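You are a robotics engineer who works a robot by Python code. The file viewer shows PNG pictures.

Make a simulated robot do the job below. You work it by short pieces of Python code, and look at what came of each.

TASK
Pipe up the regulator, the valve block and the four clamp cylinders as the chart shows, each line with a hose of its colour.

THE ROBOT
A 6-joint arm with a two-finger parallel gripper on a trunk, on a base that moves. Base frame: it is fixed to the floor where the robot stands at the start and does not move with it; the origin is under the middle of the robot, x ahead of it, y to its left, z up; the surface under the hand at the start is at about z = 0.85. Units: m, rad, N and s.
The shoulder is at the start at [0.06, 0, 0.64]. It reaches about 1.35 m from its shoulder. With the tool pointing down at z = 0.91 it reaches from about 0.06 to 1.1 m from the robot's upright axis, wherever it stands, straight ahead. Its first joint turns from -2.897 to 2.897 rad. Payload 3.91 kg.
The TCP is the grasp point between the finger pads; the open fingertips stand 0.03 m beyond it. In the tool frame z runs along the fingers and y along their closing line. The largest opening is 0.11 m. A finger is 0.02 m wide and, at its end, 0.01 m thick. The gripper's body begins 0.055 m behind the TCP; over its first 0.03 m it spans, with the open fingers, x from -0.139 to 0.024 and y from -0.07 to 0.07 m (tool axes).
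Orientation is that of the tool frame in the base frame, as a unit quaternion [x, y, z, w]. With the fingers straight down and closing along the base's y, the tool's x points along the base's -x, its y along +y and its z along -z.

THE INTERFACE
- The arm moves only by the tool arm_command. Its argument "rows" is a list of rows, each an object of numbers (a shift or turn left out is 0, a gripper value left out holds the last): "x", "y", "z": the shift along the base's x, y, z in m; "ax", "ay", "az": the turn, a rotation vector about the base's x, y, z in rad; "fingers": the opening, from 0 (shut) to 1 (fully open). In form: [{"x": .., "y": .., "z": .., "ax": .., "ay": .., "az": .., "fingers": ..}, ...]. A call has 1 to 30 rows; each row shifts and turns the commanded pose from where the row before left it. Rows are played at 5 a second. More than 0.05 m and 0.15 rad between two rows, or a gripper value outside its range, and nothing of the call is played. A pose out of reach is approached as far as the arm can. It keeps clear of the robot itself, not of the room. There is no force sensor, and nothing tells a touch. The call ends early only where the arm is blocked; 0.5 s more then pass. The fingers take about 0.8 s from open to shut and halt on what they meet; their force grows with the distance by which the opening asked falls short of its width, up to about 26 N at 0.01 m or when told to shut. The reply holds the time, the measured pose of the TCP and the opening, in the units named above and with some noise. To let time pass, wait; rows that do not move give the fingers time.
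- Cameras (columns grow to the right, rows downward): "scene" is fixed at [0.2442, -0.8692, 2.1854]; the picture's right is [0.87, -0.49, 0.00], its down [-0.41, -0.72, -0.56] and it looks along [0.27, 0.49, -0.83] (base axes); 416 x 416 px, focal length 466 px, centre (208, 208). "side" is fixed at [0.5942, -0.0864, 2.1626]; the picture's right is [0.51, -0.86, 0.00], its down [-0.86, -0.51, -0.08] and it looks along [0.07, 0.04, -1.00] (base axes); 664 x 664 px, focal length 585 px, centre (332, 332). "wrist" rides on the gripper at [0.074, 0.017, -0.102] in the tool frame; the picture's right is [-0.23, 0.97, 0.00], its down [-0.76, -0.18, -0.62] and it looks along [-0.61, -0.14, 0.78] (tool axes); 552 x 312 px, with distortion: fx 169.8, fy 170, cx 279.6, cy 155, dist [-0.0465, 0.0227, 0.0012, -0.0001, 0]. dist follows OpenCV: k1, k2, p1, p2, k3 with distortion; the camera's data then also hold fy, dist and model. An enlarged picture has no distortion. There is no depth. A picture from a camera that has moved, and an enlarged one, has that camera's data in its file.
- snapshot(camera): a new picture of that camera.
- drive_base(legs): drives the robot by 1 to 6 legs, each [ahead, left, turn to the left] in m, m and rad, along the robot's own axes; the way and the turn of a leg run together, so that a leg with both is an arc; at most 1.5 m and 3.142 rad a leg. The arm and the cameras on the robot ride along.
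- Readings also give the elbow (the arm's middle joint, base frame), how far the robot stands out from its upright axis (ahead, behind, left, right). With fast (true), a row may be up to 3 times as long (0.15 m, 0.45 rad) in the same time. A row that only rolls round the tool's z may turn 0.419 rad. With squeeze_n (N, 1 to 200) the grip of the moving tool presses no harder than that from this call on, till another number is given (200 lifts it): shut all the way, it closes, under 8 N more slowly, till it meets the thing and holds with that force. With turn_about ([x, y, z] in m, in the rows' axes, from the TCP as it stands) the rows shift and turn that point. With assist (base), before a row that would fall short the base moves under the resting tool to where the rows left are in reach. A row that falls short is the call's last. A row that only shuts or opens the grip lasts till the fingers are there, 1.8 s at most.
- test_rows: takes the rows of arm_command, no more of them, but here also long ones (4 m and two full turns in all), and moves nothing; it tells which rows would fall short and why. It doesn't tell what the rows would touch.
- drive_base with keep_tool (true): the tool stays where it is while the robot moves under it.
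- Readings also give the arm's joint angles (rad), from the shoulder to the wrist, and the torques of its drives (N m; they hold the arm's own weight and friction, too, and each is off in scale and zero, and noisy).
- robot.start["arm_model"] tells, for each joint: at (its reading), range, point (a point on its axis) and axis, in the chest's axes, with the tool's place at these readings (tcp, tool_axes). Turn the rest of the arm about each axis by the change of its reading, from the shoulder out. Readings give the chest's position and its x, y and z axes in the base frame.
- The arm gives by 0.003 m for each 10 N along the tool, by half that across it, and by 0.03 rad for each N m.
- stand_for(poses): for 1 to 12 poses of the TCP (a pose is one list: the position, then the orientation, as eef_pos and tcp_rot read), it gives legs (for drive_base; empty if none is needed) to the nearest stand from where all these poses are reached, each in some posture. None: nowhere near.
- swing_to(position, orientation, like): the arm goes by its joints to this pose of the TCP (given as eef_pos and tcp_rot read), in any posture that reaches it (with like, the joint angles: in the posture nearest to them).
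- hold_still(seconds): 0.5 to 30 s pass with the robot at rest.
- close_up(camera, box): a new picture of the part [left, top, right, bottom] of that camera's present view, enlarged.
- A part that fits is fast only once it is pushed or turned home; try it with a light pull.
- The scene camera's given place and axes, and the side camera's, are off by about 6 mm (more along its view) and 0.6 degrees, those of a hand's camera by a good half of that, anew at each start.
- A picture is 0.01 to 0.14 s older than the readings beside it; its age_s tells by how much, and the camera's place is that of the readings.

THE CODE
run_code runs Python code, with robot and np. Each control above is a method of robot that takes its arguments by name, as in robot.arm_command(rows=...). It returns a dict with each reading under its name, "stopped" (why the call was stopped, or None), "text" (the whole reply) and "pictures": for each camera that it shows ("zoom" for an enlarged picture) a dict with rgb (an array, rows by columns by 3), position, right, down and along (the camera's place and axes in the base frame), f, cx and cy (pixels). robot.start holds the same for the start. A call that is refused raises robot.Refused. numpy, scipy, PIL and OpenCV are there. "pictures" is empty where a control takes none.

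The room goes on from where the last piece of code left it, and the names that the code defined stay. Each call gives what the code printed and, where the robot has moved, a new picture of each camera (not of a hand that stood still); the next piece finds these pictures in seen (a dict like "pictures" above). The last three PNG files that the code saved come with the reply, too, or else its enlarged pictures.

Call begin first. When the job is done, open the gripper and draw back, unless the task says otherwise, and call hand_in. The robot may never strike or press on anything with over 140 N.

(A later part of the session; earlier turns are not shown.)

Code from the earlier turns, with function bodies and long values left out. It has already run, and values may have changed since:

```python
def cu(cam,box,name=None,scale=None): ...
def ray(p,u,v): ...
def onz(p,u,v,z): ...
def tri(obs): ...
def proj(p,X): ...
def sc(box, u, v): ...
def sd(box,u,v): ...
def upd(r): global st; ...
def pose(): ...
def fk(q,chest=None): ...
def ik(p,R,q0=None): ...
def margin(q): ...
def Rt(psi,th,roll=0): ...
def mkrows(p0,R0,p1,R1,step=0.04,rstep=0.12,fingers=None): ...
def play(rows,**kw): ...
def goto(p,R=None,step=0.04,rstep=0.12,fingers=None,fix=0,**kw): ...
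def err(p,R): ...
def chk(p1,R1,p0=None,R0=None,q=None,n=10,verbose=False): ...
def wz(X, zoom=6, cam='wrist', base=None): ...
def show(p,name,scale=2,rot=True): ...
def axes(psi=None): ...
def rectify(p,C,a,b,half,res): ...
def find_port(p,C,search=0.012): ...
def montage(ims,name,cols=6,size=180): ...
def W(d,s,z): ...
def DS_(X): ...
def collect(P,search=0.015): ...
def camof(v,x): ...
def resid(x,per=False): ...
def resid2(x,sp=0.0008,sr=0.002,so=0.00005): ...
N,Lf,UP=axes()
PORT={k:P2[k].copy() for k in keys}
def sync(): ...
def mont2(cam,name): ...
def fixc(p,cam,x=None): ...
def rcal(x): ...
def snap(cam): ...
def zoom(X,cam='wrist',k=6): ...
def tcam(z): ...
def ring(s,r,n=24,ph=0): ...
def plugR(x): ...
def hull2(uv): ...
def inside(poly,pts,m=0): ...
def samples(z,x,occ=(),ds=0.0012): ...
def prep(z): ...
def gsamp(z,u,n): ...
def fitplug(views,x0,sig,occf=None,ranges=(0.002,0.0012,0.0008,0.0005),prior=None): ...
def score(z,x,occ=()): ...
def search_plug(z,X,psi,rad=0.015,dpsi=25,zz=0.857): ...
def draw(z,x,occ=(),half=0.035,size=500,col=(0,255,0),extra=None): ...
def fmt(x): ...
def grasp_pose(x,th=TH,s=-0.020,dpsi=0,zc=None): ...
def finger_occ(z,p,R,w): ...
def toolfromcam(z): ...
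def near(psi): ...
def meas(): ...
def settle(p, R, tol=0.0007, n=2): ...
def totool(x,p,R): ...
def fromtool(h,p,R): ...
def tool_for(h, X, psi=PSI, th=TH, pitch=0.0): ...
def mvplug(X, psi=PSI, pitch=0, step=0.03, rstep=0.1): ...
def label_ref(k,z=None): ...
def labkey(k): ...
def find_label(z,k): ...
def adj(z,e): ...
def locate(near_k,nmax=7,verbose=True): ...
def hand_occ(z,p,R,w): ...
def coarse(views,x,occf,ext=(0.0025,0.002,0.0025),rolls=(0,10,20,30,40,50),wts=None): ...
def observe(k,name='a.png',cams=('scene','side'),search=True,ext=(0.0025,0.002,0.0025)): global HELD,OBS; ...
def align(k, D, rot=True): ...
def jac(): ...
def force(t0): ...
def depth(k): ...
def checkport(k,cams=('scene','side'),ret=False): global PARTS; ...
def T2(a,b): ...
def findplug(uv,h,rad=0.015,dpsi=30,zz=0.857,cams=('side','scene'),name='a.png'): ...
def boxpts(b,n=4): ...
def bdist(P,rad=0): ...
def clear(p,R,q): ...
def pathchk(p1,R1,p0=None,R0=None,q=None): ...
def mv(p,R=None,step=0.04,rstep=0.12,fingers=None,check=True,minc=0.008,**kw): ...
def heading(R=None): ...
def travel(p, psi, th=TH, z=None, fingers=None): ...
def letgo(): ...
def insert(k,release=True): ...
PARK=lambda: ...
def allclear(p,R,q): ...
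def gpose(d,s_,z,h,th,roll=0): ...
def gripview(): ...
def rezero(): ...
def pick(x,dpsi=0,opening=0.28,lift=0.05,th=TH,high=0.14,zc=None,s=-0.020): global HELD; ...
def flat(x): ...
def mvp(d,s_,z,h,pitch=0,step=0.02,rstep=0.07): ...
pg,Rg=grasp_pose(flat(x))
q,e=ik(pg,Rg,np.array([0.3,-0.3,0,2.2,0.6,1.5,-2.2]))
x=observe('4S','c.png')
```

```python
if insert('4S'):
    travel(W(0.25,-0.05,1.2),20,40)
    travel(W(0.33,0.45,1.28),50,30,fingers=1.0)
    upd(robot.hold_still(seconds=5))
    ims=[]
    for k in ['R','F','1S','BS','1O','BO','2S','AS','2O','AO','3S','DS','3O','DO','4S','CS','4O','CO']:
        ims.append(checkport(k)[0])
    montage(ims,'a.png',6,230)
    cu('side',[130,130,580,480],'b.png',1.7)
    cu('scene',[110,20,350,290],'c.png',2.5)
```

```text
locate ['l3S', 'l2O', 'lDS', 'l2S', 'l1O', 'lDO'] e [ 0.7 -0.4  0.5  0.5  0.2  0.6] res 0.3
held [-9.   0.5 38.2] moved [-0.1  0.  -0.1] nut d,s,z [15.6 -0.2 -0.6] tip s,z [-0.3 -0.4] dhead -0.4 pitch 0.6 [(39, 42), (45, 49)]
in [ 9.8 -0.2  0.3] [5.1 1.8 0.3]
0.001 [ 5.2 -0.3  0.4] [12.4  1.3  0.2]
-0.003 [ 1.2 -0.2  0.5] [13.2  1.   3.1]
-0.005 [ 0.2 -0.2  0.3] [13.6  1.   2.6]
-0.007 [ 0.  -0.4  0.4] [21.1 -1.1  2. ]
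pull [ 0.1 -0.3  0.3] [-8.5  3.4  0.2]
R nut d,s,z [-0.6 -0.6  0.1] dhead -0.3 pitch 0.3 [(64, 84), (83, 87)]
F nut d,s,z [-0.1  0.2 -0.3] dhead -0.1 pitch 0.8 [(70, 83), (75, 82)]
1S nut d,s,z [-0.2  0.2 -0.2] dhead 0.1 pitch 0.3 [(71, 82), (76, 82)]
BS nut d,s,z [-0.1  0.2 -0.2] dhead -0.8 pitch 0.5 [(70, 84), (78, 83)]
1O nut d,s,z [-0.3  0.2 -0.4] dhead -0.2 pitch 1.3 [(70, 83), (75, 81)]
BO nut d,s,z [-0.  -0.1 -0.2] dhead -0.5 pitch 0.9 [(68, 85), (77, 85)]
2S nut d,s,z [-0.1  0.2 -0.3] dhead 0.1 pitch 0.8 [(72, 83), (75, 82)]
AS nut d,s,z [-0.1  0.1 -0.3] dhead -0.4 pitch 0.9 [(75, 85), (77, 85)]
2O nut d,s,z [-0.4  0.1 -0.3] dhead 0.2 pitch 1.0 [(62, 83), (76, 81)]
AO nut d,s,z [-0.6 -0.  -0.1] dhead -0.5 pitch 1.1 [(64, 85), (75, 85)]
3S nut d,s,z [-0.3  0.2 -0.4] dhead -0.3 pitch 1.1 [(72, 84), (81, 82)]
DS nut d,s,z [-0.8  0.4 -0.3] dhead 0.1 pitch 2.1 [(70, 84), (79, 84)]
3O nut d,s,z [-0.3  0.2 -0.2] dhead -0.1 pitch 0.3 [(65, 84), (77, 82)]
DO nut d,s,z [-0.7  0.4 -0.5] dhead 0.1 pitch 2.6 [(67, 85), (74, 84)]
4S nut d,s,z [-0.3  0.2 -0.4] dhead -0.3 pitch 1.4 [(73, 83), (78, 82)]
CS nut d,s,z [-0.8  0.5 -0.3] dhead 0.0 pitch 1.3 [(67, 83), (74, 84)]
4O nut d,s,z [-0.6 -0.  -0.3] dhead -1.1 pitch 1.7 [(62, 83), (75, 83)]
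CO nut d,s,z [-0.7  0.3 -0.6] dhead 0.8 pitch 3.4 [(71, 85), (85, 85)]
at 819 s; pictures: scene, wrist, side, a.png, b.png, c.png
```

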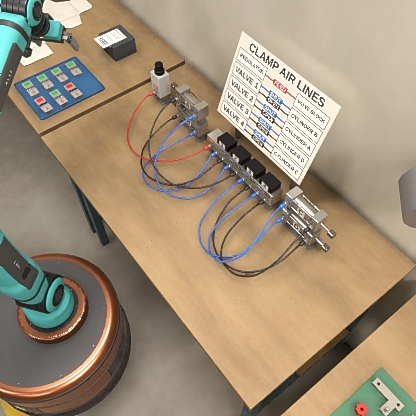

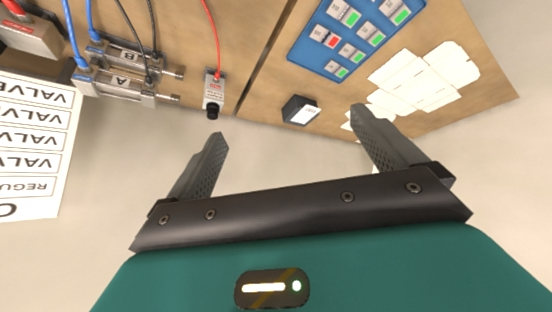

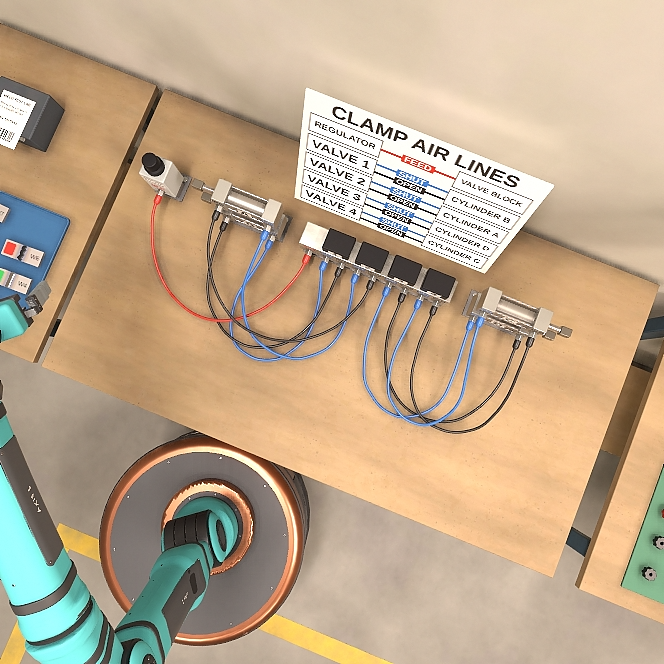

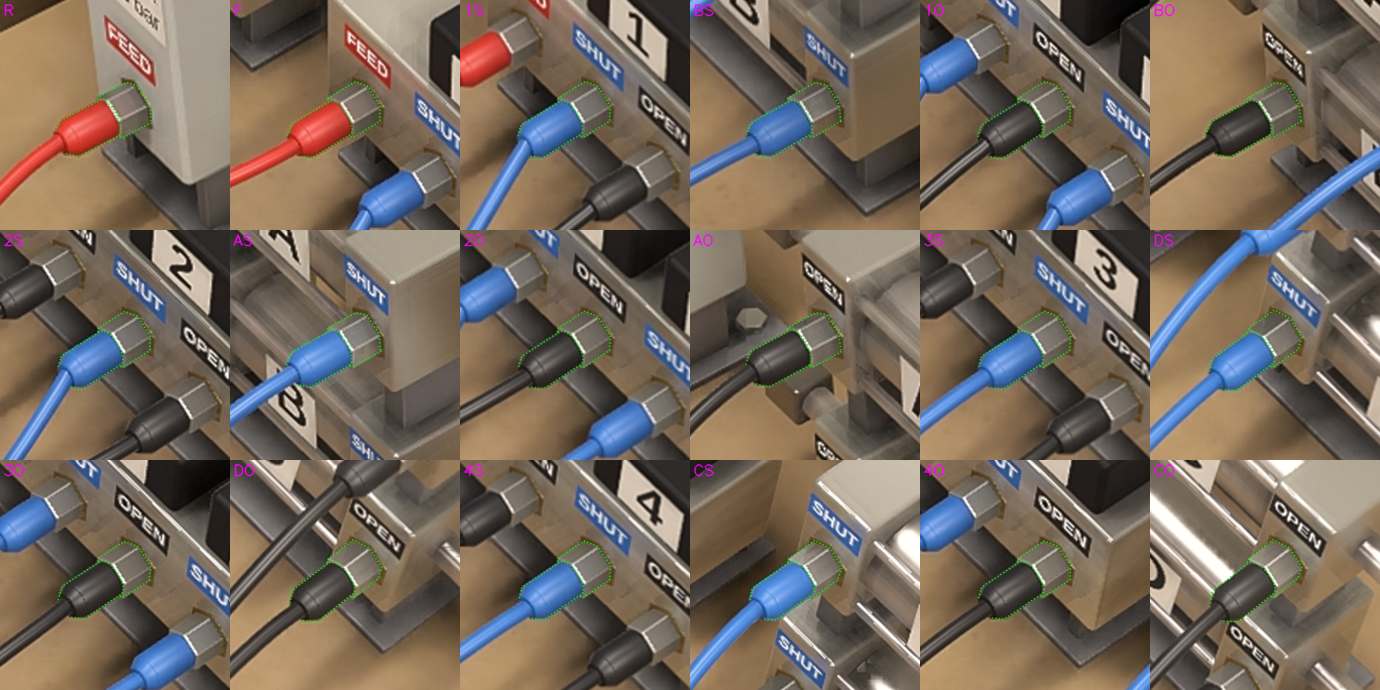

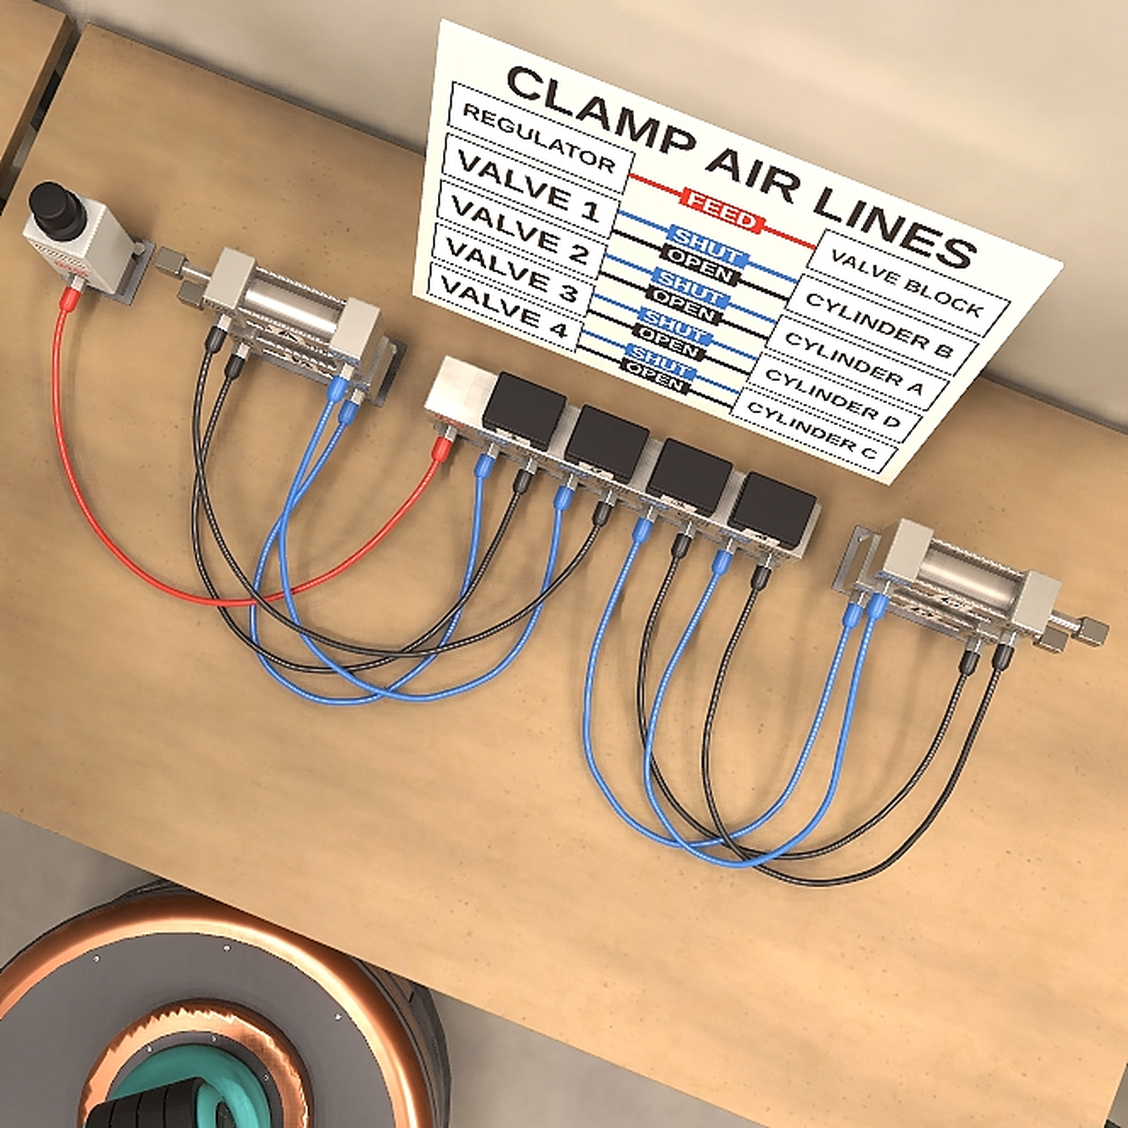

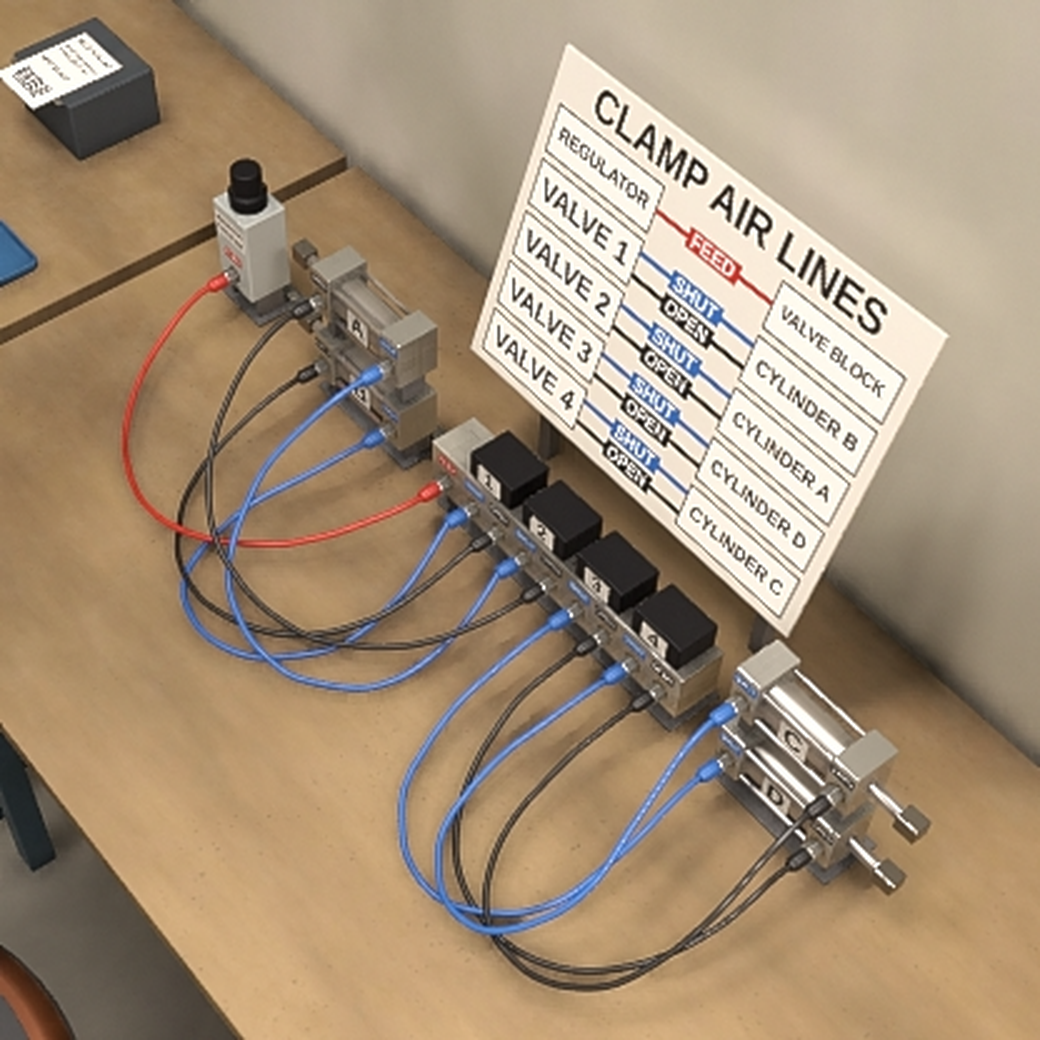

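Request:
hand_in()

```text
Handed in.
```

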